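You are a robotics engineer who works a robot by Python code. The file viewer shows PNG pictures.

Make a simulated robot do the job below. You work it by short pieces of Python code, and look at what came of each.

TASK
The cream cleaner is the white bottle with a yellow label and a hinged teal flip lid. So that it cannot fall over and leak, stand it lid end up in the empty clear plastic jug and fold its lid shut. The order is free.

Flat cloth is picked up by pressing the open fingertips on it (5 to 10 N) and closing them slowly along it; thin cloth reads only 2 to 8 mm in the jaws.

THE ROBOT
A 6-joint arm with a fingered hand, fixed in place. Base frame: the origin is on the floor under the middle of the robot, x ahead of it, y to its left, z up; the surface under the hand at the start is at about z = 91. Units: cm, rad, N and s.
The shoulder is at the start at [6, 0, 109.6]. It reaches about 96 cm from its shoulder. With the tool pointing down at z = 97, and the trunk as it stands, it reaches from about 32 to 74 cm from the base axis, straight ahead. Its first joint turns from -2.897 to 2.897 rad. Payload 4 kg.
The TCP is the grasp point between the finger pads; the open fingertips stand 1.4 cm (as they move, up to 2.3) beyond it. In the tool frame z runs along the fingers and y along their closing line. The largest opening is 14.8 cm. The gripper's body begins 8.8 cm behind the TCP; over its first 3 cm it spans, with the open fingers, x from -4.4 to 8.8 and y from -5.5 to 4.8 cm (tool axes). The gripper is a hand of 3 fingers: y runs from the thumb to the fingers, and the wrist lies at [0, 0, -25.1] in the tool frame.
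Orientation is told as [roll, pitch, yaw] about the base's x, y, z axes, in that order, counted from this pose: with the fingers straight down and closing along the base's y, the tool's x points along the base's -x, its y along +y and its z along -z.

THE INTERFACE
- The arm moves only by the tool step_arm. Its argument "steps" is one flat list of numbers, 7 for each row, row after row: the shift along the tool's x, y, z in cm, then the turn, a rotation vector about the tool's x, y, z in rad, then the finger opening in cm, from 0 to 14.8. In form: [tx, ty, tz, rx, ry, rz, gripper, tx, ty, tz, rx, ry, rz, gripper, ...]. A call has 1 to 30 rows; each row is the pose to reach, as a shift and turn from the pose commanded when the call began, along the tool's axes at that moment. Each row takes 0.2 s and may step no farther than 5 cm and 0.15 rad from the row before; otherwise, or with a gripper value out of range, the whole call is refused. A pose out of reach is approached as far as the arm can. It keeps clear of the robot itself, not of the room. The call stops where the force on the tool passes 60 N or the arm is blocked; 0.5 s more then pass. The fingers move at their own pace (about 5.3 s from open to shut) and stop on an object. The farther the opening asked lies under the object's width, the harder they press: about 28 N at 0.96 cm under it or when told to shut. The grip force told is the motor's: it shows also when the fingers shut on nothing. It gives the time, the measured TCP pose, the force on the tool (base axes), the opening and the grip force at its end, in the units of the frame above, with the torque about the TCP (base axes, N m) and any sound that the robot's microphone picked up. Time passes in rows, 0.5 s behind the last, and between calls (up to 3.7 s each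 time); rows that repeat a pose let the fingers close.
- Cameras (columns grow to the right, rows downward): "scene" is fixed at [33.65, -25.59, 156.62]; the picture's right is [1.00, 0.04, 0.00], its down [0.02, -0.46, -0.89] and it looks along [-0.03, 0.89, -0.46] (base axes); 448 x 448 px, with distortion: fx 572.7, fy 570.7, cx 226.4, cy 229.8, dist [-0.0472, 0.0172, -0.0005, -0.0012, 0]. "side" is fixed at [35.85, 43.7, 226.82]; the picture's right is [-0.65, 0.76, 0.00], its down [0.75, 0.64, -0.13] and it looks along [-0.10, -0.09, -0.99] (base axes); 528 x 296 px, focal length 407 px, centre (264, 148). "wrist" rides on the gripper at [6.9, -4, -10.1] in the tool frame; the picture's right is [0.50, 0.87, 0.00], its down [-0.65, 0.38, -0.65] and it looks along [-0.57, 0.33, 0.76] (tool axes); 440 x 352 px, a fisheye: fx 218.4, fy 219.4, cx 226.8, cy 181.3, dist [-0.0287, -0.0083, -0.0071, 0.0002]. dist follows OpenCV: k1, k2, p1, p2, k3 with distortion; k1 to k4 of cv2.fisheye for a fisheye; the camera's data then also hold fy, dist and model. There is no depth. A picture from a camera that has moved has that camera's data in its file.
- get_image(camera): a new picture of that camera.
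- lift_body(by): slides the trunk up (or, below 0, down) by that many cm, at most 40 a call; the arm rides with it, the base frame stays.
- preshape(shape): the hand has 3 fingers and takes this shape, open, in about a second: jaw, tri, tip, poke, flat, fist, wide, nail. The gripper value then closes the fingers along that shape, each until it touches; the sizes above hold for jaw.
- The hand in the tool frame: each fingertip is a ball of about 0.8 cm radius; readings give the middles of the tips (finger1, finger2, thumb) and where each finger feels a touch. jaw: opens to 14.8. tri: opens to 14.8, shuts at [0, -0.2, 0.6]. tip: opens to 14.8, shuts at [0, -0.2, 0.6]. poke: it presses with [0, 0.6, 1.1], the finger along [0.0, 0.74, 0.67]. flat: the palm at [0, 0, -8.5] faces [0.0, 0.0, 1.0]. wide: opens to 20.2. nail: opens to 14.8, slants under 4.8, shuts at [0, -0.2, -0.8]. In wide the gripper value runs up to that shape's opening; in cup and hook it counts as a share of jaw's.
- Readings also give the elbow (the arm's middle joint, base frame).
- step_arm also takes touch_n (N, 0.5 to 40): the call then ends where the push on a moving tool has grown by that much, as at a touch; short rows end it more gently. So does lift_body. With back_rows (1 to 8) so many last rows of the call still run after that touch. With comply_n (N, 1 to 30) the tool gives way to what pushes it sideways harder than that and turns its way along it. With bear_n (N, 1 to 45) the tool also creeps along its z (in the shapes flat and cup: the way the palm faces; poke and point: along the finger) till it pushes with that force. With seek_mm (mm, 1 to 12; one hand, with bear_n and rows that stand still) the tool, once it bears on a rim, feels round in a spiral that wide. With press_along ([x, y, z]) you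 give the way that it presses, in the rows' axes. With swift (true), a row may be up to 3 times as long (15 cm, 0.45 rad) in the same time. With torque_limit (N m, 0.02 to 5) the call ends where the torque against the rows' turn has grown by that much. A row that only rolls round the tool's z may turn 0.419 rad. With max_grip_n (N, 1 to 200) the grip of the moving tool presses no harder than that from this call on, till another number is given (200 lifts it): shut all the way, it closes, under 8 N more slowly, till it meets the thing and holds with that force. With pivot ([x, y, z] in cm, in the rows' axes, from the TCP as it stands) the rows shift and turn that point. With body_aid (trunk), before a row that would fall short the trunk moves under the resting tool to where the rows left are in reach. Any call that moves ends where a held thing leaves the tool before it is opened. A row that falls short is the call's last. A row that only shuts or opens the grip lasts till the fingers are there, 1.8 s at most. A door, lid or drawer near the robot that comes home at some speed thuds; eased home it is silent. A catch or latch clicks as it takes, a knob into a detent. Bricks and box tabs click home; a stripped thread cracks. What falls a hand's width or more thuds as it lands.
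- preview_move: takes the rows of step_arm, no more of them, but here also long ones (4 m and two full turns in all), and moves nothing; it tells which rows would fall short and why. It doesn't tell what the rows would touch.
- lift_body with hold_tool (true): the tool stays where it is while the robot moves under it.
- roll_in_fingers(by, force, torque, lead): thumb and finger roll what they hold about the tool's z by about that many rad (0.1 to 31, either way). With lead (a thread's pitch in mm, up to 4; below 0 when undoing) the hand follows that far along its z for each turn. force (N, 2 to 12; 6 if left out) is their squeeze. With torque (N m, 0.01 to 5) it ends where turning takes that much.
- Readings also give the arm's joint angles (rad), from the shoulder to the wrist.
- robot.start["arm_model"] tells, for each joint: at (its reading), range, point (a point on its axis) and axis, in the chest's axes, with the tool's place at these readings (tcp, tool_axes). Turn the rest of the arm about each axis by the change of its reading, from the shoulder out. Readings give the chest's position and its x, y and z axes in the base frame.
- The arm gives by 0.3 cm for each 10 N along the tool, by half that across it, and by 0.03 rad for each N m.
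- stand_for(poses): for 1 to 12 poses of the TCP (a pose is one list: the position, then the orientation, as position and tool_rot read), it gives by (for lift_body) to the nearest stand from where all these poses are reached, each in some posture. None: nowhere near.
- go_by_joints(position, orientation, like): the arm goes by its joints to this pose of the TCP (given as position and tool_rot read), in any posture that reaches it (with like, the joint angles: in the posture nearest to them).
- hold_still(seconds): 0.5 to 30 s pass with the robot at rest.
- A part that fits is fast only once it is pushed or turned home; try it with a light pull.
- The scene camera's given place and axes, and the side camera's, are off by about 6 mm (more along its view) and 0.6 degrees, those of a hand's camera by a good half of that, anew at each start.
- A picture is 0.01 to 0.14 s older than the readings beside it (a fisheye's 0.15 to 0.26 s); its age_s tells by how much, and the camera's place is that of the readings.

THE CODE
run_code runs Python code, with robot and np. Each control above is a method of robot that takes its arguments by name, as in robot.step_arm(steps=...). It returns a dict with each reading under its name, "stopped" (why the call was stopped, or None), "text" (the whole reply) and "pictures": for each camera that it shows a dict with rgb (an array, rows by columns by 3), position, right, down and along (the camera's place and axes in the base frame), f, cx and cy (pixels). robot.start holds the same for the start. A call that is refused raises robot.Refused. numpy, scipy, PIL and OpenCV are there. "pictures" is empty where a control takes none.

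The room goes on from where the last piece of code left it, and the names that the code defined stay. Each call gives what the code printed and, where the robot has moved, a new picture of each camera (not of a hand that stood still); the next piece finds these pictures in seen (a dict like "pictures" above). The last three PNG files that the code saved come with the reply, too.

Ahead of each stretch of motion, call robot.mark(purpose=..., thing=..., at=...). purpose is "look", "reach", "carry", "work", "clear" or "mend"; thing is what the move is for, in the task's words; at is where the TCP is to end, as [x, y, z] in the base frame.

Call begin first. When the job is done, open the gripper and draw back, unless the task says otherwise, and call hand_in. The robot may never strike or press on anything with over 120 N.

Request:
begin()

```text
The code runs in /workdir/runs/start0.
time_s: 0.0
position: [26.61, 36.08, 136.07]
tool_rot: [0.001, -0.001, -0.001]
force: [0.2, 0.5, 0.5]
torque: [0.03, 0.0, -0.01]
gripper_width: 14.77
finger_force: 0.0
shape: jaw
fingertips: [[7.1, 4.13, 0.51], [-7.12, 4.07, 0.69], [-0.06, -8.25, 0.62]]
joint angles: [-1.049, 0.253, 0.0, 0.955, -0.991, 2.51, -1.515]
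elbow: [12.8, 11.28, 146.68]
trunk travel left (down, up): [-52.7, 6.3]
chest position: [-0.13, 0.12, 109.63]
chest axes: [[1.0, 0.0004, 0.0001], [-0.0004, 1.0, -0.0011], [-0.0001, 0.0011, 1.0]]
at 0 s; pictures: scene, wrist, side
```

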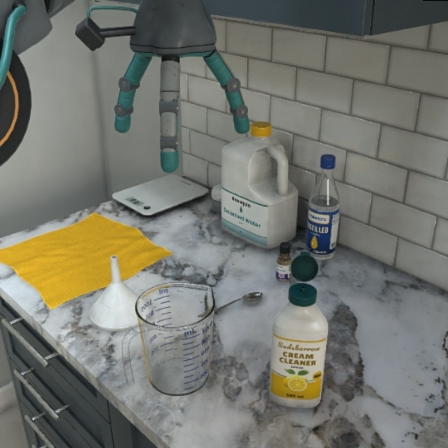

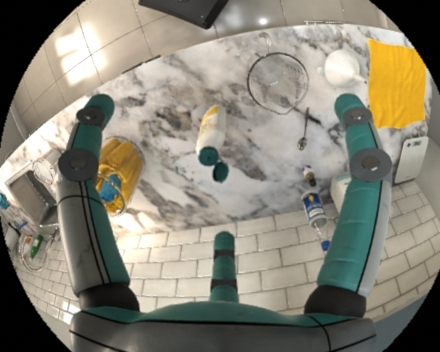

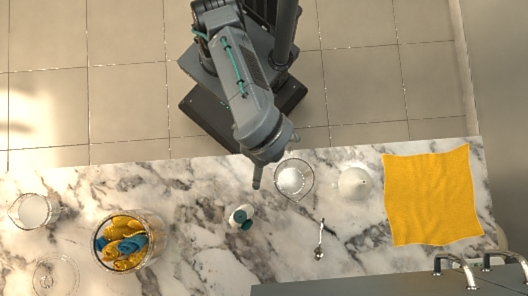

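```python
from PIL import Image
import cv2, os
print(os.getcwd())
S=robot.start
print(S.keys())
for k,v in S.items():
    if k!='pictures': print(k,':',v)
for n,p in S['pictures'].items():
    print(n,{k:v for k,v in p.items() if k!='rgb'})
def crop(p,x0,y0,x1,y1,s,name,grid=10):
    rgb=p['rgb'] if isinstance(p,dict) else p
    im=np.array(Image.fromarray(np.asarray(rgb,dtype=np.uint8)).crop((x0,y0,x1,y1)).resize(((x1-x0)*s,(y1-y0)*s),Image.BICUBIC))
    if grid:
        for x in range((x0//grid+1)*grid,x1,grid):
            X=int((x-x0+0.5)*s); cv2.line(im,(X,0),(X,8),(255,0,0),1); cv2.putText(im,str(x),(X-12,20),0,0.38,(255,0,0),1)
        for y in range((y0//grid+1)*grid,y1,grid):
            Y=int((y-y0+0.5)*s); cv2.line(im,(0,Y),(8,Y),(255,0,0),1); cv2.putText(im,str(y),(10,Y+4),0,0.38,(255,0,0),1)
    if name: Image.fromarray(im).save(name)
    return im
P0=S['pictures']
crop(P0['scene'],240,235,360,420,6,'a.png')
crop(P0['wrist'],175,25,335,195,6,'b.png')
crop(P0['side'],210,145,340,250,8,'c.png');
```

```text
/workdir/runs/start0
dict_keys(['stopped', 'text', 'time_s', 'position', 'tool_rot', 'force', 'torque', 'gripper_width', 'finger_force', 'shape', 'fingertips', 'joint angles', 'elbow', 'trunk travel left (down, up)', 'chest position', 'chest axes', 'pictures', 'arm_model'])
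stopped : None
text : time_s: 0.0
position: [26.61, 36.08, 136.07]
tool_rot: [0.001, -0.001, -0.001]
force: [0.2, 0.5, 0.5]
torque: [0.03, 0.0, -0.01]
gripper_width: 14.77
finger_force: 0.0
shape: jaw
fingertips: [[7.1, 4.13, 0.51], [-7.12, 4.07, 0.69], [-0.06, -8.25, 0.62]]
joint angles: [-1.049, 0.253, 0.0, 0.955, -0.991, 2.51, -1.515]
elbow: [12.8, 11.28, 146.68]
trunk travel left (down, up): [-52.7, 6.3]
chest position: [-0.13, 0.12, 109.63]
chest axes: [[1.0, 0.0004, 0.0001], [-0.0004, 1.0, -0.0011], [-0.0001, 0.0011, 1.0]]
time_s : 0.0
position : [26.61, 36.08, 136.07]
tool_rot : [0.001, -0.001, -0.001]
force : [0.2, 0.5, 0.5]
torque : [0.03, 0.0, -0.01]
gripper_width : 14.77
finger_force : 0.0
shape : jaw
fingertips : [[7.1, 4.13, 0.51], [-7.12, 4.07, 0.69], [-0.06, -8.25, 0.62]]
joint angles : [-1.049, 0.253, 0.0, 0.955, -0.991, 2.51, -1.515]
elbow : [12.8, 11.28, 146.68]
trunk travel left (down, up) : [-52.7, 6.3]
chest position : [-0.13, 0.12, 109.63]
chest axes : [[1.0, 0.0004, 0.0001], [-0.0004, 1.0, -0.0011], [-0.0001, 0.0011, 1.0]]
arm_model : {'at': [-1.04824, 0.25237, 0.0, 0.95522, -0.99135, 2.50943, -1.51442], 'range': [[-2.86234, 2.86234], [-1.46608, 2.05949], [0.0, 0.0], [0.03491, 2.56563], [-2.86234, 2.86234], [-2.86234, 2.86234], [-3.00197, 3.00197]], 'point': [[6.01, -0.1, -16.55], [6.02, -0.12, 0.05], [7.48, 2.42, 11.44], [12.73, 11.49, 37.09], [16.72, 18.41, 44.16], [26.61, 35.58, 51.71], [26.61, 35.59, 44.71]], 'axis': [[-0.0001, 0.0011, -1.0], [-0.8666, 0.4991, 0.0007], [0.0, 0.0, 0.0], [-0.8666, 0.4991, 0.0007], [0.4666, 0.8097, 0.356], [-0.0492, 0.8653, -0.4988], [-0.0002, 0.0016, -1.0]], 'slides': [False, False, False, False, False, False, False], 'tcp': [26.61, 35.62, 26.64], 'tool_axes': [[-1.0, -0.0003, 0.0002], [-0.0003, 1.0, 0.0016], [-0.0002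, 0.0016, -1.0]]}
scene {'position': array([ 33.65, -25.59, 156.62]), 'right': array([0.9993, 0.0375, 0.    ]), 'down': array([ 0.0174, -0.4635, -0.8859]), 'along': array([-0.0332,  0.8853, -0.4639]), 'f': 572.7, 'cx': 226.4, 'cy': 229.8, 'fy': 570.7, 'dist': array([-0.0472,  0.0172, -0.0005, -0.0012,  0.    ]), 'model': 'radial', 'age_s': 0.111}
wrist {'position': array([ 19.6 ,  31.98, 146.27]), 'right': array([-5.004e-01,  8.658e-01,  2.000e-04]), 'down': array([0.6554, 0.3786, 0.6535]), 'along': array([ 0.5657,  0.3271, -0.757 ]), 'f': 218.4, 'cx': 226.8, 'cy': 181.3, 'fy': 219.4, 'dist': array([-0.0287, -0.0083, -0.0071,  0.0002]), 'model': 'fisheye', 'age_s': 0.247}
side {'position': array([ 35.85,  43.7 , 226.82]), 'right': array([-0.6486,  0.7611,  0.    ]), 'down': array([ 0.7545,  0.6429, -0.1316]), 'along': array([-0.1001, -0.0853, -0.9913]), 'f': 406.6, 'cx': 264.0, 'cy': 148.0, 'age_s': 0.126}
at 0 s; pictures: a.png, b.png, c.png
```

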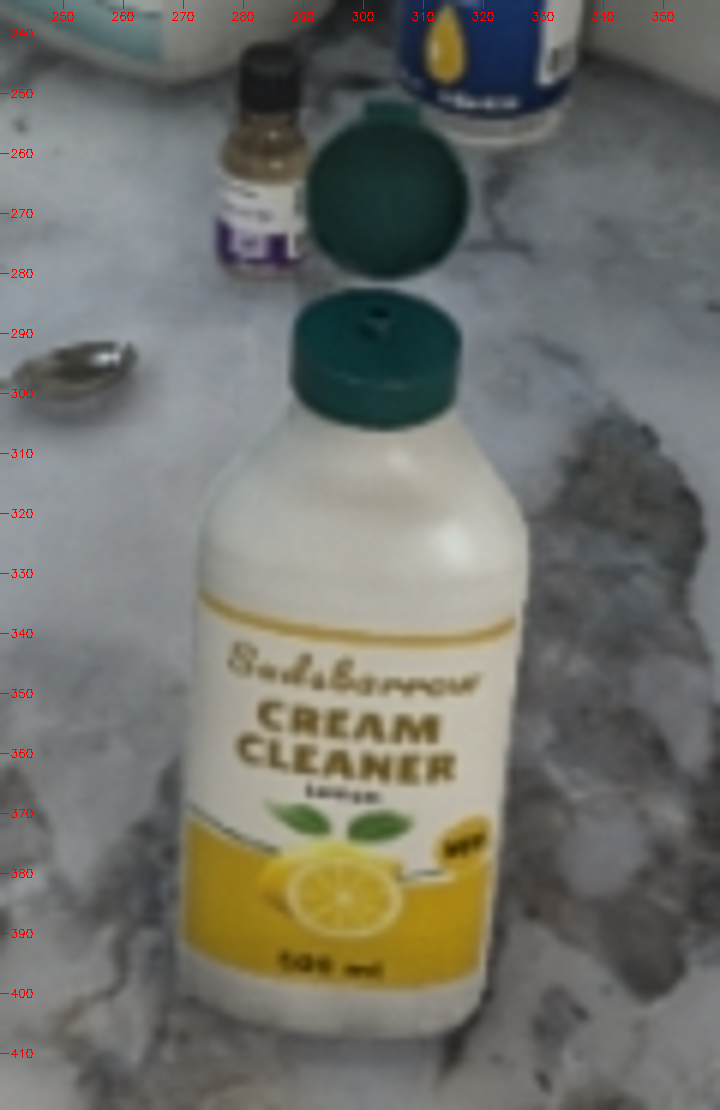

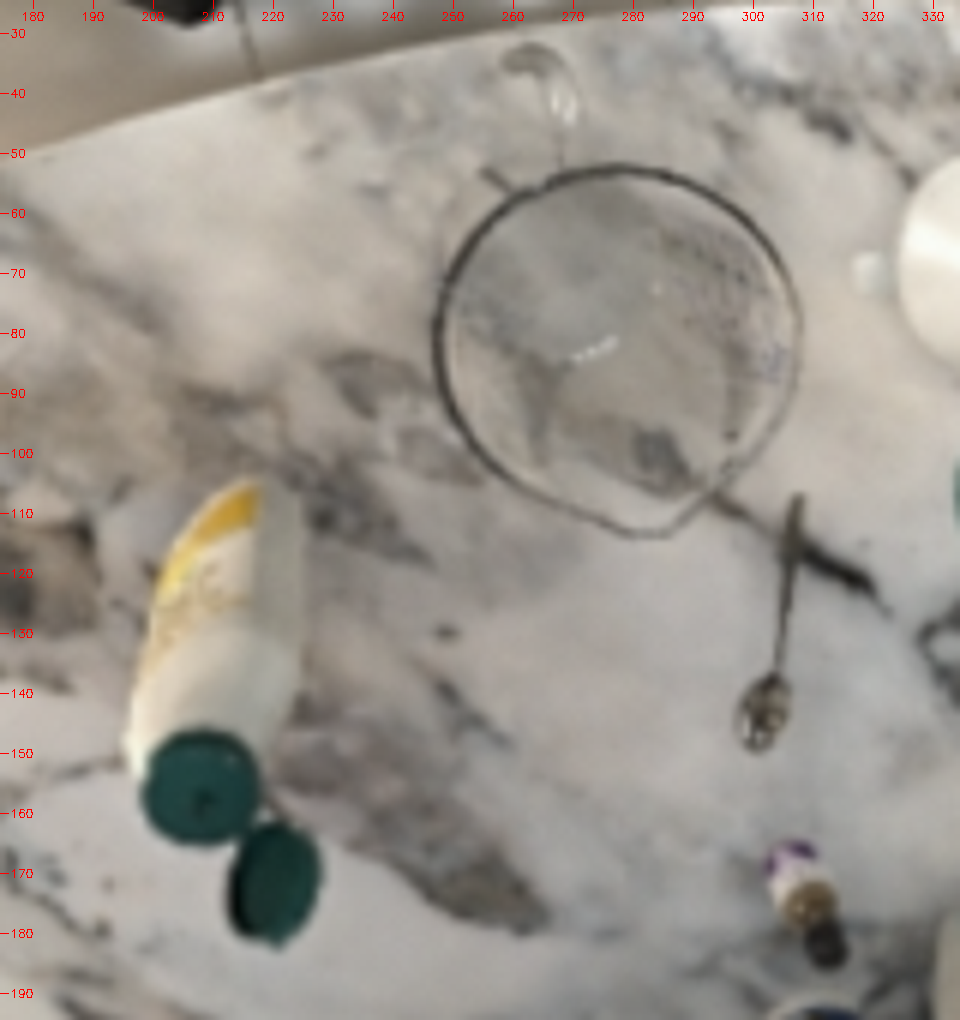

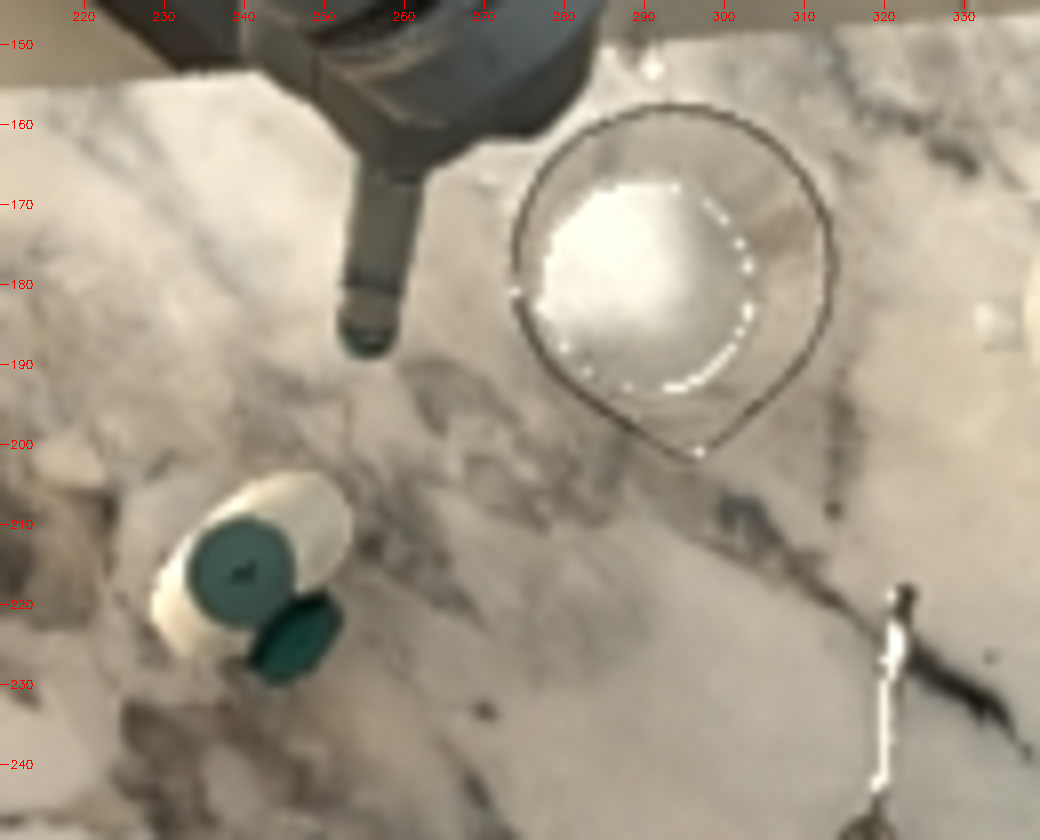

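```python
from scipy.spatial.transform import Rotation as Rot
from scipy.optimize import least_squares
def getp(cam,n=6):
    ims=[]
    for i in range(n):
        r=robot.get_image(camera=cam)
        p=r['pictures'][cam]; ims.append(np.asarray(p['rgb'],float))
    p=dict(p); p['rgb']=np.clip(np.mean(ims,0),0,255).astype(np.uint8)
    p['t']=r.get('time_s')
    return p
def KR(p):
    K=np.array([[p['f'],0,p['cx']],[0,p.get('fy',p['f']),p['cy']],[0,0,1.]])
    R=np.array([p['right'],p['down'],p['along']],float)
    return K,R
def proj(p,X):
    K,R=KR(p); X=np.atleast_2d(np.array(X,float)); c=(X-p['position'])@R.T
    m=p.get('model')
    if m=='fisheye':
        r=np.hypot(c[:,0],c[:,1]); th=np.arctan2(r,c[:,2]); k=p['dist']
        td=th*(1+k[0]*th**2+k[1]*th**4+k[2]*th**6+k[3]*th**8)
        x=c[:,0]/np.maximum(r,1e-9)*td; y=c[:,1]/np.maximum(r,1e-9)*td
    else:
        x=c[:,0]/c[:,2]; y=c[:,1]/c[:,2]
        if m=='radial':
            k1,k2,p1,p2,k3=p['dist']; r2=x*x+y*y; f=1+k1*r2+k2*r2**2+k3*r2**3
            x,y=x*f+2*p1*x*y+p2*(r2+2*x*x), y*f+p1*(r2+2*y*y)+2*p2*x*y
    return np.c_[K[0,0]*x+K[0,2],K[1,1]*y+K[1,2]]
def ray(p,uv):
    K,R=KR(p); m=p.get('model'); u=np.array([[uv]],float)
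    if m=='fisheye': n=cv2.fisheye.undistortPoints(u,K,np.array(p['dist'],float))[0,0]
    elif m=='radial': n=cv2.undistortPoints(u,K,np.array(p['dist'],float))[0,0]
    else: n=[(uv[0]-K[0,2])/K[0,0],(uv[1]-K[1,2])/K[1,1]]
    d=np.array([n[0],n[1],1])@R
    return np.array(p['position'],float),d/np.linalg.norm(d)
def tri(*obs):
    A=np.zeros((3,3));b=np.zeros(3);rs=[ray(p,uv) for p,uv in obs]
    for o,d in rs:
        M=np.eye(3)-np.outer(d,d);A+=M;b+=M@o
    X=np.linalg.solve(A,b)
    return X.round(2),[round(float(np.linalg.norm(np.cross(X-o,d))),2) for o,d in rs]
def onz(p,uv,z):
    o,d=ray(p,uv); return (o+d*(z-o[2])/d[2]).round(2)
A0={c:getp(c) for c in ['scene','wrist','side']}
print([A0[c]['t'] for c in A0])
sc,wr,sd=A0['scene'],A0['wrist'],A0['side']
print('nozzle',tri((sc,(302.5,286.5)),(wr,(208.7,157.5)),(sd,(239.8,216))))
print('lid tab',tri((sc,(304.7,251.5)),(wr,(221,181.5)),(sd,(249,227))))
print('spout',tri((sc,(212,286)),(wr,(282.5,113.7)),(sd,(296,202))))
print('spoon bowl',tri((sc,(252,297)),(wr,(302,143)),(sd,(318,253))))
crop(sc,110,270,230,405,7,'a.png')
crop(sc,0,0,448,448,2,'b.png',50)
crop(sd,0,0,528,296,2,'c.png',50);
```

```text
[None, None, None]
nozzle (array([ 42.18,  41.08, 112.51]), [0.64, 0.69, 0.97])
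lid tab (array([ 42.77,  44.63, 116.31]), [0.75, 0.55, 0.8])
spout (array([ 28.94,  50.62, 106.13]), [0.56, 0.62, 0.85])
spoon bowl (array([35.94, 67.34, 92.8 ]), [0.82, 0.49, 1.04])
at 0 s; pictures: a.png, b.png, c.png
```

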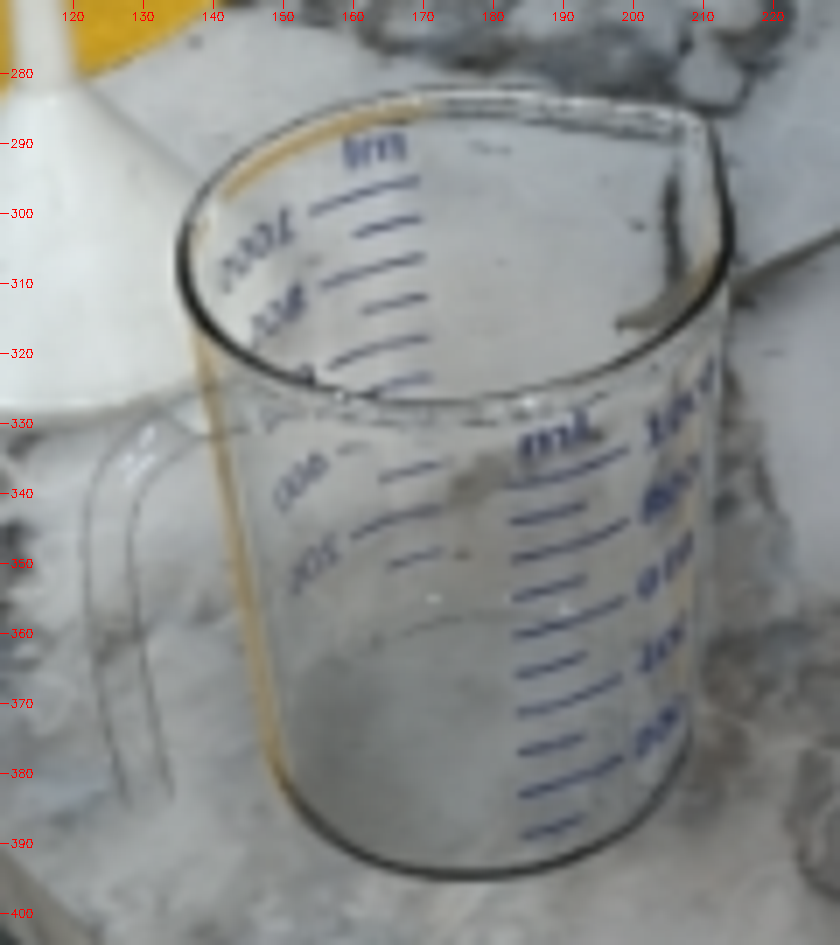

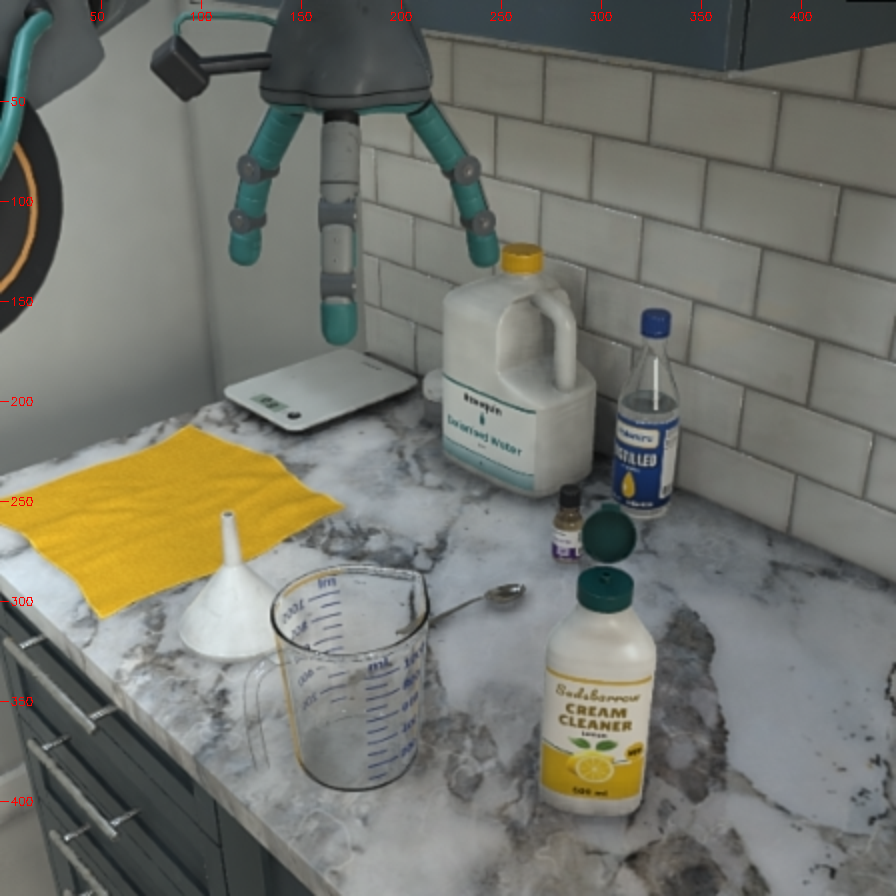

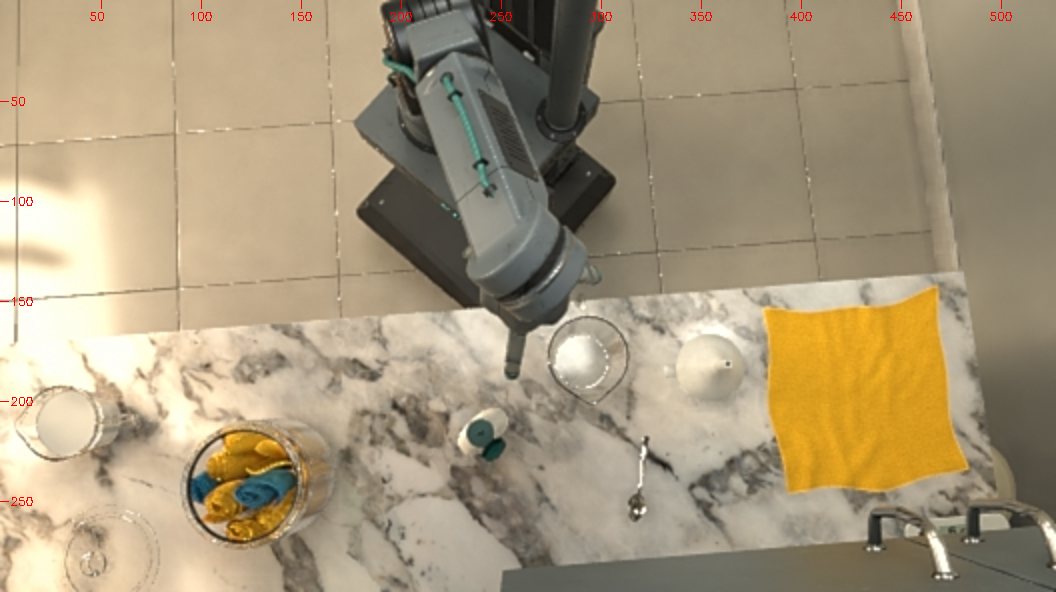

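```python
R0=np.diag([-1.,1,-1])
def Rtool(rpy): return Rot.from_euler('xyz',rpy).as_matrix()@R0
def rpy_of(R): return Rot.from_matrix(R@R0.T).as_euler('xyz')
def tips(r): return np.array(r['position'])+np.array(r['fingertips'])@Rtool(r['tool_rot']).T
T0=tips(S); print(T0)
def cropm(p,x0,y0,x1,y1,s,name,pts=None,curves=None,grid=10):
    im=crop(p,x0,y0,x1,y1,s,None,grid)
    if pts is not None:
        for u in proj(p,pts):
            cv2.circle(im,(int((u[0]-x0+.5)*s),int((u[1]-y0+.5)*s)),3,(255,0,255),-1)
    for c in (curves or []):
        U=proj(p,c)
        for u in U:
            cv2.circle(im,(int((u[0]-x0+.5)*s),int((u[1]-y0+.5)*s)),1,(255,0,0),-1)
    if name: Image.fromarray(im).save(name)
    return im
for p in (sc,wr,sd): print(proj(p,T0).round(1))
cropm(sc,105,100,265,185,6,'a.png',T0)
cropm(wr,0,0,440,352,3,'b.png',T0,grid=20)
cropm(sd,0,175,180,296,6,'c.png',T0);
```

```text
[[ 19.51464348  40.21760536 135.55703051]
 [ 33.7347495   40.14356525 135.39119069]
 [ 26.66237881  27.83056762 135.44181063]]
[[129.1 129.3]
 [247.8 132.1]
 [176.7 168.9]]
[[349.5 113.6]
 [226.7 240.6]
 [105.4 112.6]]
[[299.  136.8]
 [258.  184.4]
 [237.2 125.6]]
at 0 s; pictures: a.png, b.png, c.png
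```

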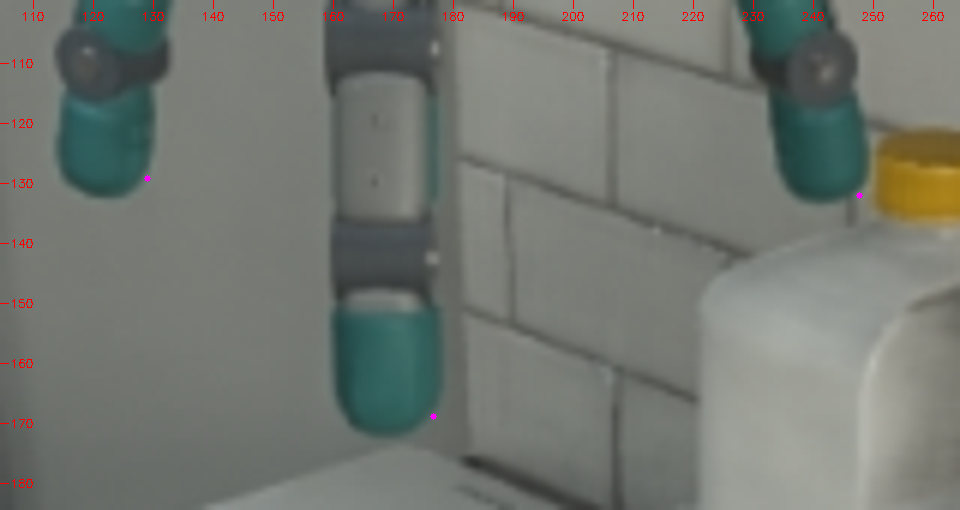

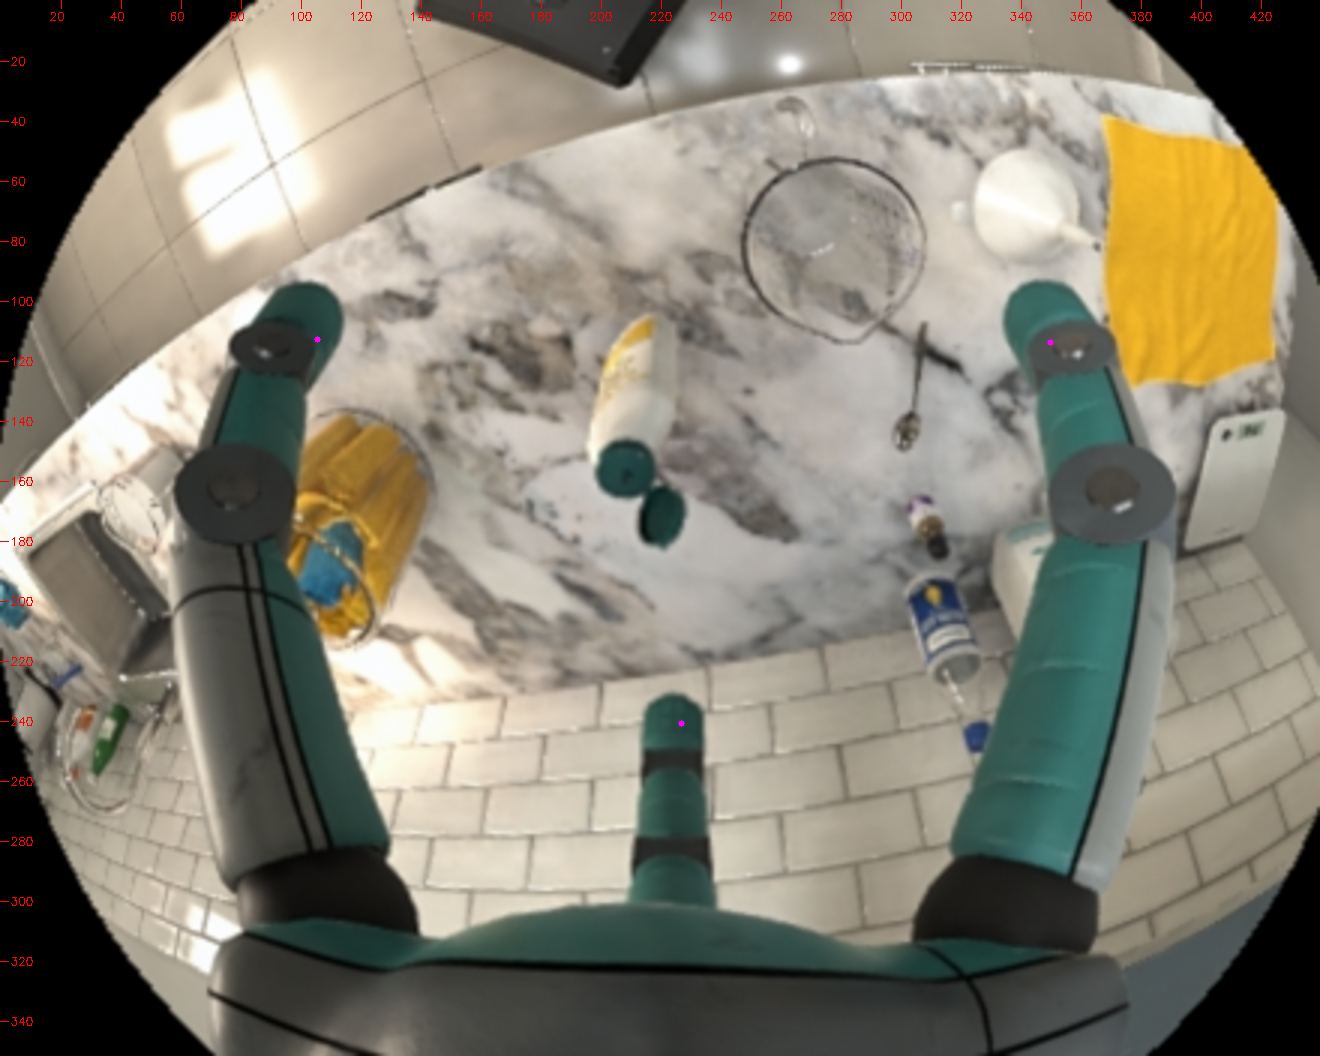

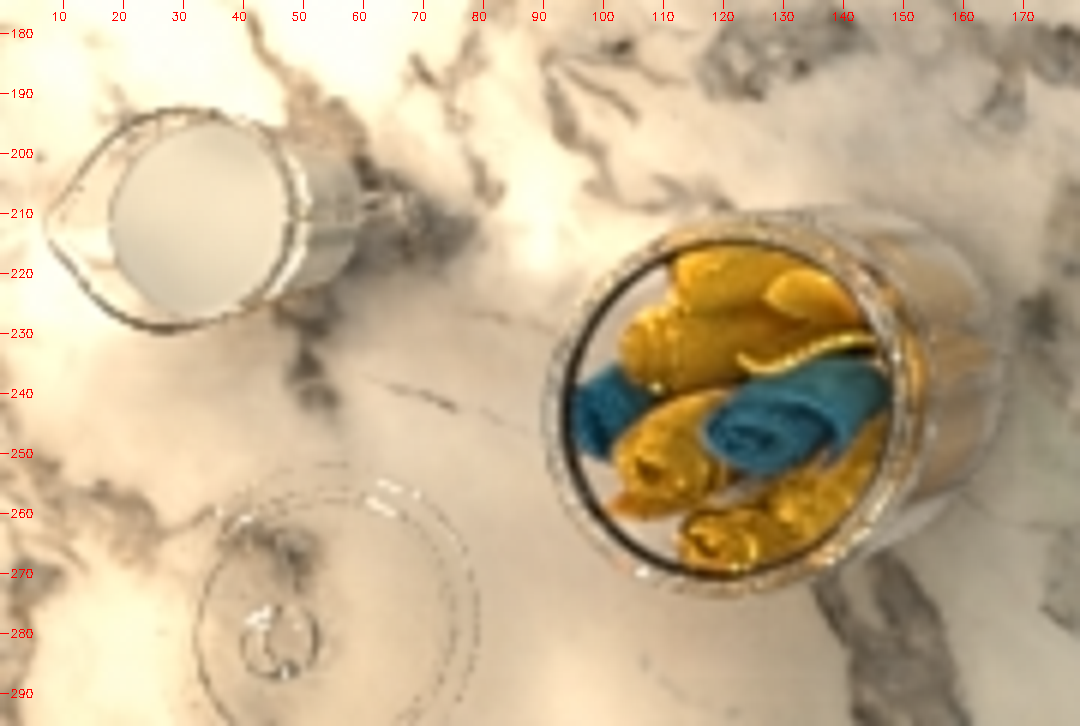

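```python
crop(sc,0,200,180,335,6,'a.png')
crop(wr,290,25,435,160,7,'b.png')
crop(sd,305,130,495,270,6,'c.png');
```

```text
at 0 s; pictures: a.png, b.png, c.png
```

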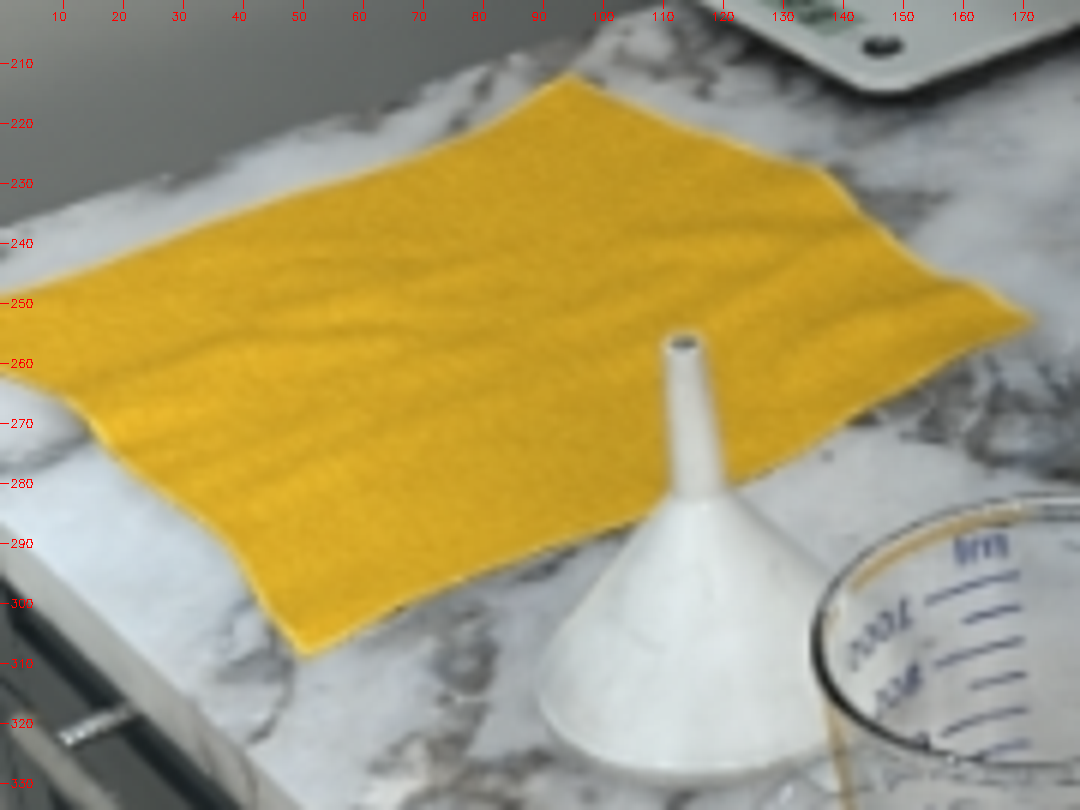

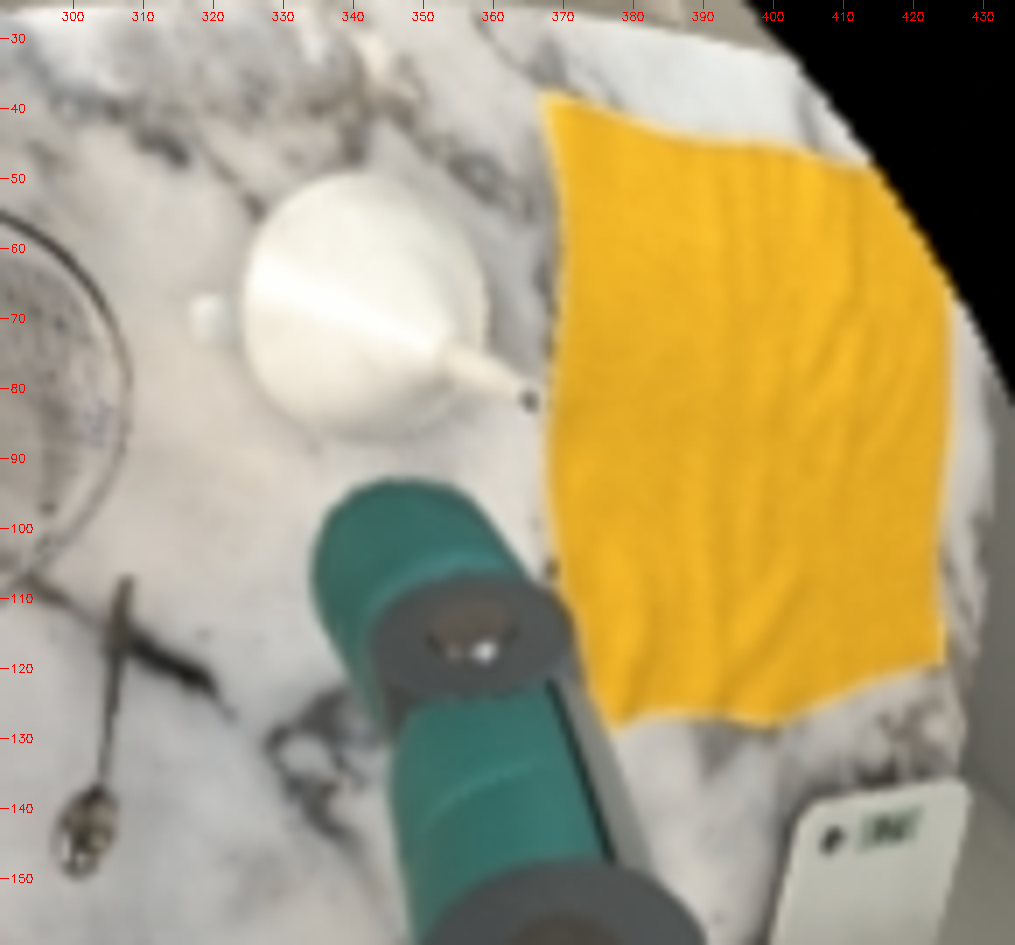

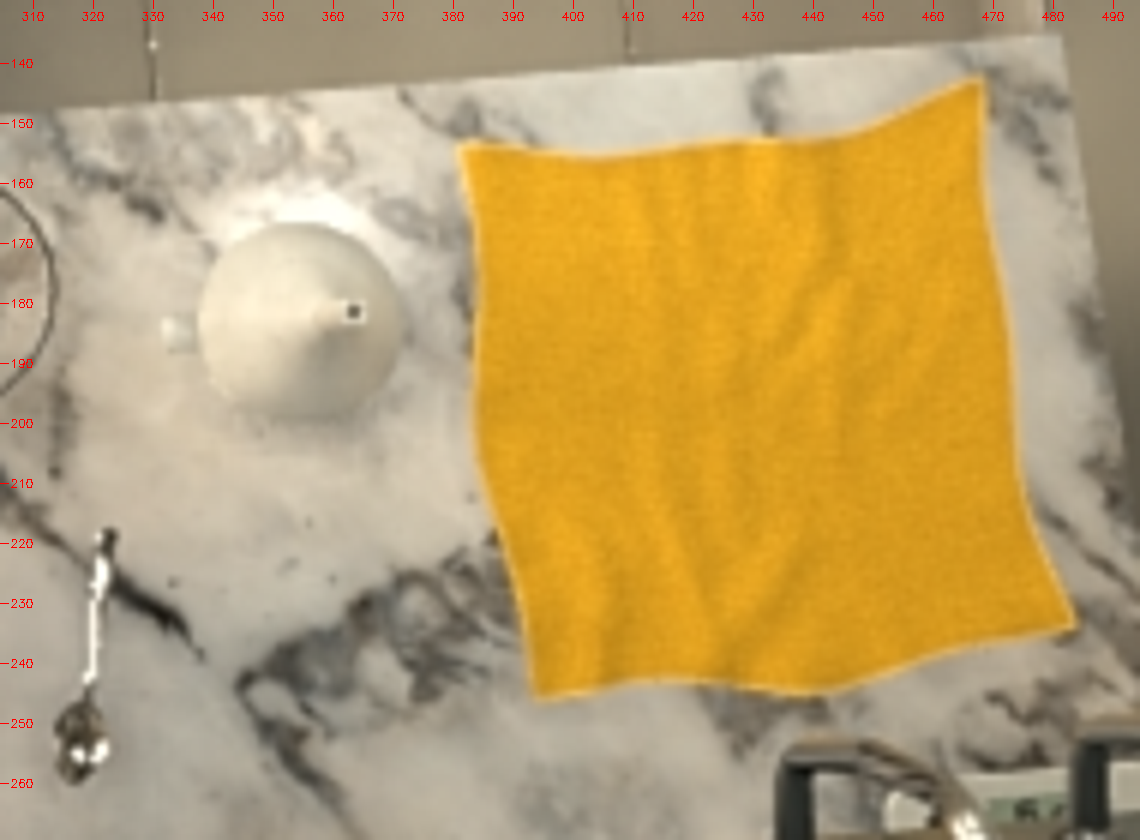

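```python
def corr(p,c):
    # c: rotation vec (camera axes) + shift (camera axes)
    K,R=KR(p); U,_,Vt=np.linalg.svd(R); R=U@Vt
    q=dict(p); R2=Rot.from_rotvec(c[:3]).as_matrix()@R
    q['position']=np.array(p['position'],float)+c[3:]@R
    q['right'],q['down'],q['along']=R2
    return q
# observations: name -> list of (camname, picture, uv, sigma)
OBS={
 'nozzle':[('scene',sc,(302.5,286.5),.5),('wrist',wr,(208.7,157.5),.5),('side',sd,(239.8,216),.6)],
 'tab':[('scene',sc,(304.7,251.5),.7),('wrist',wr,(221.3,181),1.2)],
 'spout':[('scene',sc,(211,286),1),('wrist',wr,(282.5,113.7),.8),('side',sd,(296,202),.8)],
 'funnel':[('scene',sc,(113.5,256.6),.4),('wrist',wr,(365.2,81.8),.4),('side',sd,(363.4,181.4),.4)],
 'c1':[('scene',sc,(50.3,309.6),.7),('wrist',wr,(366.6,37.4),.7),('side',sd,(380.8,153.2),.7)],
 'c2':[('scene',sc,(172.5,253),.7),('side',sd,(393.3,246.2),.7)],
 'c3':[('scene',sc,(94.6,211.3),.7),('wrist',wr,(424.7,119.2),.7),('side',sd,(484,234.3),.7)],
 'button':[('scene',sc,(146.5,207.2),.5),('wrist',wr,(408.5,144.4),.5)],
 'spoonend':[('scene',sc,(197.7,316),1),('wrist',wr,(307.5,107),.7),('side',sd,(322.8,217.6),.7)],
 'spoontip':[('scene',sc,(262.3,293.3),1),('wrist',wr,(300.7,149.7),.7),('side',sd,(317.2,260),.7)],
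 'spot':[('wrist',wr,(248.8,130),.5),('side',sd,(270.2,233.3),.5)],
}
KNOWN=[('scene',sc,(122,124.8),T0[0],.6),('scene',sc,(241.7,125.9),T0[1],.6),('scene',sc,(168.8,163.3),T0[2],.6),
       ('side',sd,(255.5,185.7),T0[1],.6),
       ('wrist',wr,(347.5,106.5),T0[0],1.2),('wrist',wr,(224.3,240),T0[1],1.2),('wrist',wr,(101,107),T0[2],1.2)]
cams=['scene','wrist','side']
def BA(verbose=True):
    names=list(OBS)
    x0=np.r_[np.zeros(18),np.concatenate([tri(*[(o[1],o[2]) for o in OBS[n]])[0] for n in names]),91.]
    def res(x):
        C={c:x[6*i:6*i+6] for i,c in enumerate(cams)}; r=[]
        for c in cams:
            s=0.55 if c=='wrist' else 1
            r+=list(C[c][:3]/(0.008*s))+list(C[c][3:]/(np.array([.45,.45,.8])*s))
        for i,n in enumerate(names):
            X=x[18+3*i:21+3*i]
            for c,p,uv,s in OBS[n]: r+=list((proj(corr(p,C[c]),X)[0]-uv)/s)
            if n in('c1','c2','c3'): r.append((X[2]-x[-1]-.2)/.2)
            if n.startswith('spot'): r.append((X[2]-x[-1])/.05)
        r.append((x[-1]-91)/.5)
        for c,p,uv,X,s in KNOWN: r+=list((proj(corr(p,C[c]),X)[0]-uv)/s)
        return np.array(r)
    f=least_squares(res,x0,loss='soft_l1',f_scale=2); x=f.x
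    C={c:x[6*i:6*i+6] for i,c in enumerate(cams)}
    PT={n:x[18+3*i:21+3*i].round(2) for i,n in enumerate(names)}
    if verbose:
        print('rms',np.sqrt(np.mean(f.fun**2)),'table',x[-1]); print({c:C[c].round(4) for c in C}); print(PT); print(f.fun.round(1))
    return C,PT,x[-1]
C,PT,ZT=BA()
scc,wrc,sdc=[corr(A0[c],C[c]) for c in cams]
```

```text
rms 0.5736558069289022 table 91.19185748095519
{'scene': array([ 0.0066, -0.0051, -0.0092,  0.3285,  0.1831,  0.3442]), 'wrist': array([ 0.001 , -0.0012,  0.0015,  0.2185,  0.28  ,  0.2683]), 'side': array([-0.004 , -0.0052,  0.0023,  0.0708,  0.0063, -0.191 ])}
{'nozzle': array([ 42.34,  41.38, 111.85]), 'tab': array([ 42.79,  44.56, 115.75]), 'spout': array([ 28.96,  51.01, 105.34]), 'funnel': array([ 10.75,  62.9 , 103.64]), 'c1': array([-2.88, 63.27, 91.36]), 'c2': array([18.33, 85.35, 91.36]), 'c3': array([ -4.07, 105.72,  91.5 ]), 'button': array([  9.4 , 105.84,  92.83]), 'spoonend': array([26.04, 61.96, 91.33]), 'spoontip': array([38.02, 69.16, 91.79]), 'spot': array([41.37, 52.11, 91.19])}
[ 0.8 -0.6 -1.2  0.7  0.4  0.4  0.2 -0.3  0.3  0.9  1.1  0.6 -0.5 -0.7
  0.3  0.2  0.  -0.2 -0.7  0.7 -0.3  2.1  0.5 -0.2  0.3 -0.3  0.1 -1.1
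 -0.4  0.4  0.6  0.7 -0.8 -0.2  0.1 -0.2 -0.1 -0.6  0.1  0.4 -0.3 -0.2
  0.   0.1 -0.4  0.3 -0.2  0.2 -0.2  0.  -0.3 -0.2  0.2  0.6 -0.7  0.1
  0.6 -0.2  0.5 -0.1  0.  -0.1  0.2  1.9 -0.1  0.6 -0.7  0.3 -0.8  0.
 -0.3  0.2 -0.6 -0.4  0.4  0.2  0.1 -0.2 -0.1 -0.   0.4 -0.4 -0.9 -0.7
  0.3  1.2  0.2  0.1  0.3  0.5  0.7 -0.3 -1.6 -0.1 -0. ]
at 0 s; pictures: none, as the robot has not moved
```

```python
th=np.linspace(0,2*np.pi,720)
def circ(c,r,z=None,n=60,u=(1,0,0),v=(0,1,0),r2=None):
    t=np.linspace(0,2*np.pi,n); c=np.array(list(c)+([z] if z is not None else []),float)
    return c+r*np.outer(np.cos(t),u)+(r2 or r)*np.outer(np.sin(t),v)
def fitcirc(obs,x0):
    def res(x):
        r=[]
        for p,uvs in obs:
            U=proj(p,circ(x[:3],x[3],n=2000))
            for uv in uvs: r.append(np.min(np.linalg.norm(U-uv,axis=1)))
        return r
    f=least_squares(res,x0,diff_step=1e-4); return f.x.round(2),np.round(f.fun,1)
print('rim',fitcirc([(scc,[(135.7,307),(140,317),(150,323),(172,327),(195,323.3),(208,314.5),(150,288.5),(165,284)]),
 (wrc,[(247.5,80),(251,66),(260,57),(277,52.7),(292,56),(302,65),(307.5,80),(252,96)]),
 (sdc,[(274,176),(279,164),(293,157.6),(307,163),(313.5,177),(311,187),(277,188)])],[24,46,105.3,5.7]))
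print('bottom',[onz(scc,u,ZT+.1) for u in [(150,382),(160,391),(177,394.7),(195,390.5),(206,380)]])
print([onz(sdc,u,ZT+.4) for u in [(277,180),(290,167.3),(303.3,180),(293,193)]])
def bottle(cx=42.3,cy=41.35,yaw=-0.13,a=4.0,b=2.4,ztop=111.5,rc=2.0,hc=1.6,zs=106.5,ang=2.0,hz=.3,hy=.15,tl=.6,z0=None):
    z0=ZT if z0 is None else z0
    u=np.array([np.cos(yaw),np.sin(yaw),0]);v=np.array([-np.sin(yaw),np.cos(yaw),0]);w=np.array([0,0,1.])
    cs=[circ((cx,cy),a,z0+.3,u=u,v=v,r2=b),circ((cx,cy),a,zs,u=u,v=v,r2=b),circ((cx,cy),rc,ztop),circ((cx,cy),rc,ztop-hc)]
    H=np.array([cx,cy,ztop+hz])+v*(rc+hy)
    d=-v*np.cos(ang)+w*np.sin(ang); n=v*np.sin(ang)+w*np.cos(ang)
    for k in (-hz,tl-hz): cs.append(circ(H+d*(rc+hy)+n*k,rc,u=u,v=d))
    return cs
cs=bottle()
cropm(scc,255,240,345,415,7,'a.png',curves=cs)
cropm(wrc,185,95,245,190,10,'b.png',curves=cs)
cropm(sdc,220,195,265,238,18,'c.png',curves=cs);
```

```text
rim (array([ 23.77,  45.95, 105.53,   5.91]), array([0.1, 0.1, 0.4, 0.4, 0.3, 0.1, 0. , 0.6, 0.1, 0.6, 0.4, 0.5, 0. ,
       0. , 0.5, 0. , 0.2, 0. , 0.2, 0.1, 0.2, 0. , 0.1]))
bottom [array([19.27, 44.02, 91.29]), array([21.15, 42.03, 91.29]), array([23.93, 41.28, 91.29]), array([26.69, 42.28, 91.29]), array([28.29, 44.71, 91.29])]
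[array([26.62, 42.56, 91.59]), array([20.56, 43.13, 91.59]), array([20.93, 49.22, 91.59]), array([26.45, 49.37, 91.59])]
at 0 s; pictures: a.png, b.png, c.png
```

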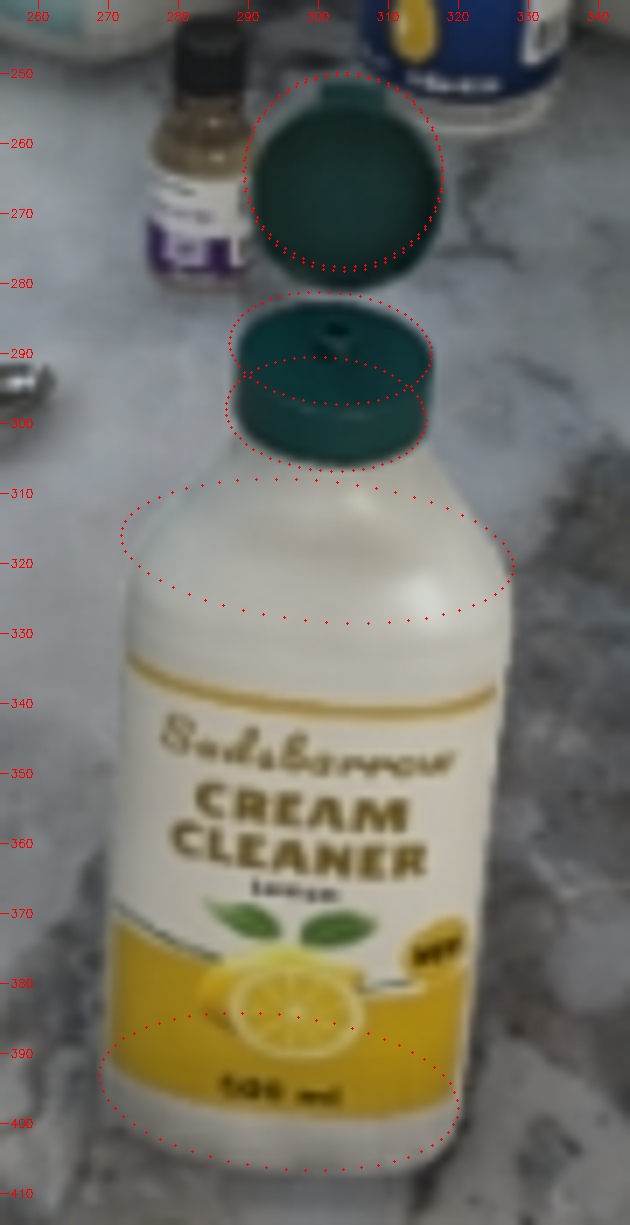

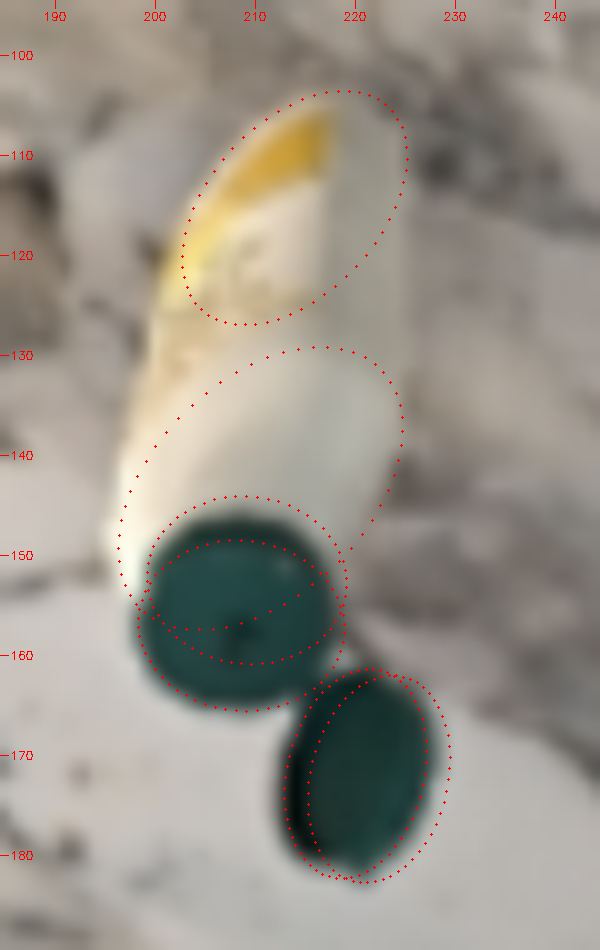

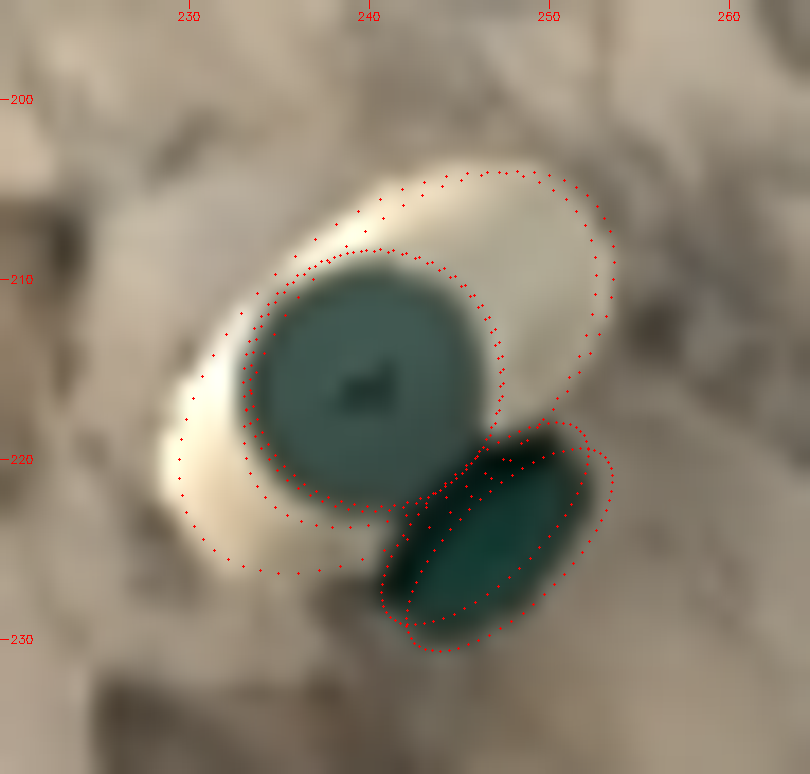

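```python
X,e=tri((scc,(368,35.5)),(sdc,(250.5,285))); print('cabinet corner',X,e)
X2=onz(sdc,(430,272),X[2]); print(X2)
d=(X2-X)[:2]; d/=np.linalg.norm(d); nrm=np.array([d[1],-d[0]])
for q in [(42.4,41.35),(23.8,45.95)]: print('dist to cabinet front',(X[:2]-q)@nrm)
CMD={'p':np.array(S['position'],float),'R':Rtool(S['tool_rot']),'g':14.8}
def rows_of(way):
    out=[]
    for p,R,g in way:
        out+=list(CMD['R'].T@(np.array(p)-CMD['p']))+list(Rot.from_matrix(CMD['R'].T@R).as_rotvec())+[float(g)]
    return [float(v) for v in out]
def Ry(y): return Rtool([0,0,y])
way=[((42.37,41.35,119),Ry(-.15),7),((42.37,41.35,111.8),Ry(-.15),7),((42.37,41.35,129),Ry(-.15),7),((23.8,45.95,129),Ry(-.15),7),((23.8,45.95,112),Ry(-.15),7),((23.8,46.5,116),Ry(-.15-1.047),7),((23.2,41.5,114),Ry(-.15-1.047),7),((23.2,40,130),Ry(-.15-1.047),7)]
print(robot.preview_move(steps=rows_of(way))['text'])
cs=bottle(cx=42.38,cy=41.33,yaw=-.15,a=4.0,b=2.5,ztop=111.35,rc=1.9,hc=1.4,ang=1.92,hz=.3,hy=.2,tl=.7)
cropm(scc,275,240,335,325,12,'a.png',curves=cs)
cropm(wrc,185,125,245,190,14,'b.png',curves=cs)
cropm(sdc,220,195,265,238,18,'c.png',curves=cs);
```

```text
cabinet corner [ 49.74  52.37 143.82] [0.39, 0.39]
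[ 24.33  77.93 143.82]
dist to cabinet front 12.974766421705857
dist to cabinet front 22.922496319266013
every row is in reach
fingertips at the last pose, as now bent (base frame): [[24.4, 47.8, 129.5], [29.6, 34.6, 129.5], [15.5, 36.7, 129.5]]
at 0 s; pictures: scene, wrist, side, a.png, b.png, c.png
```

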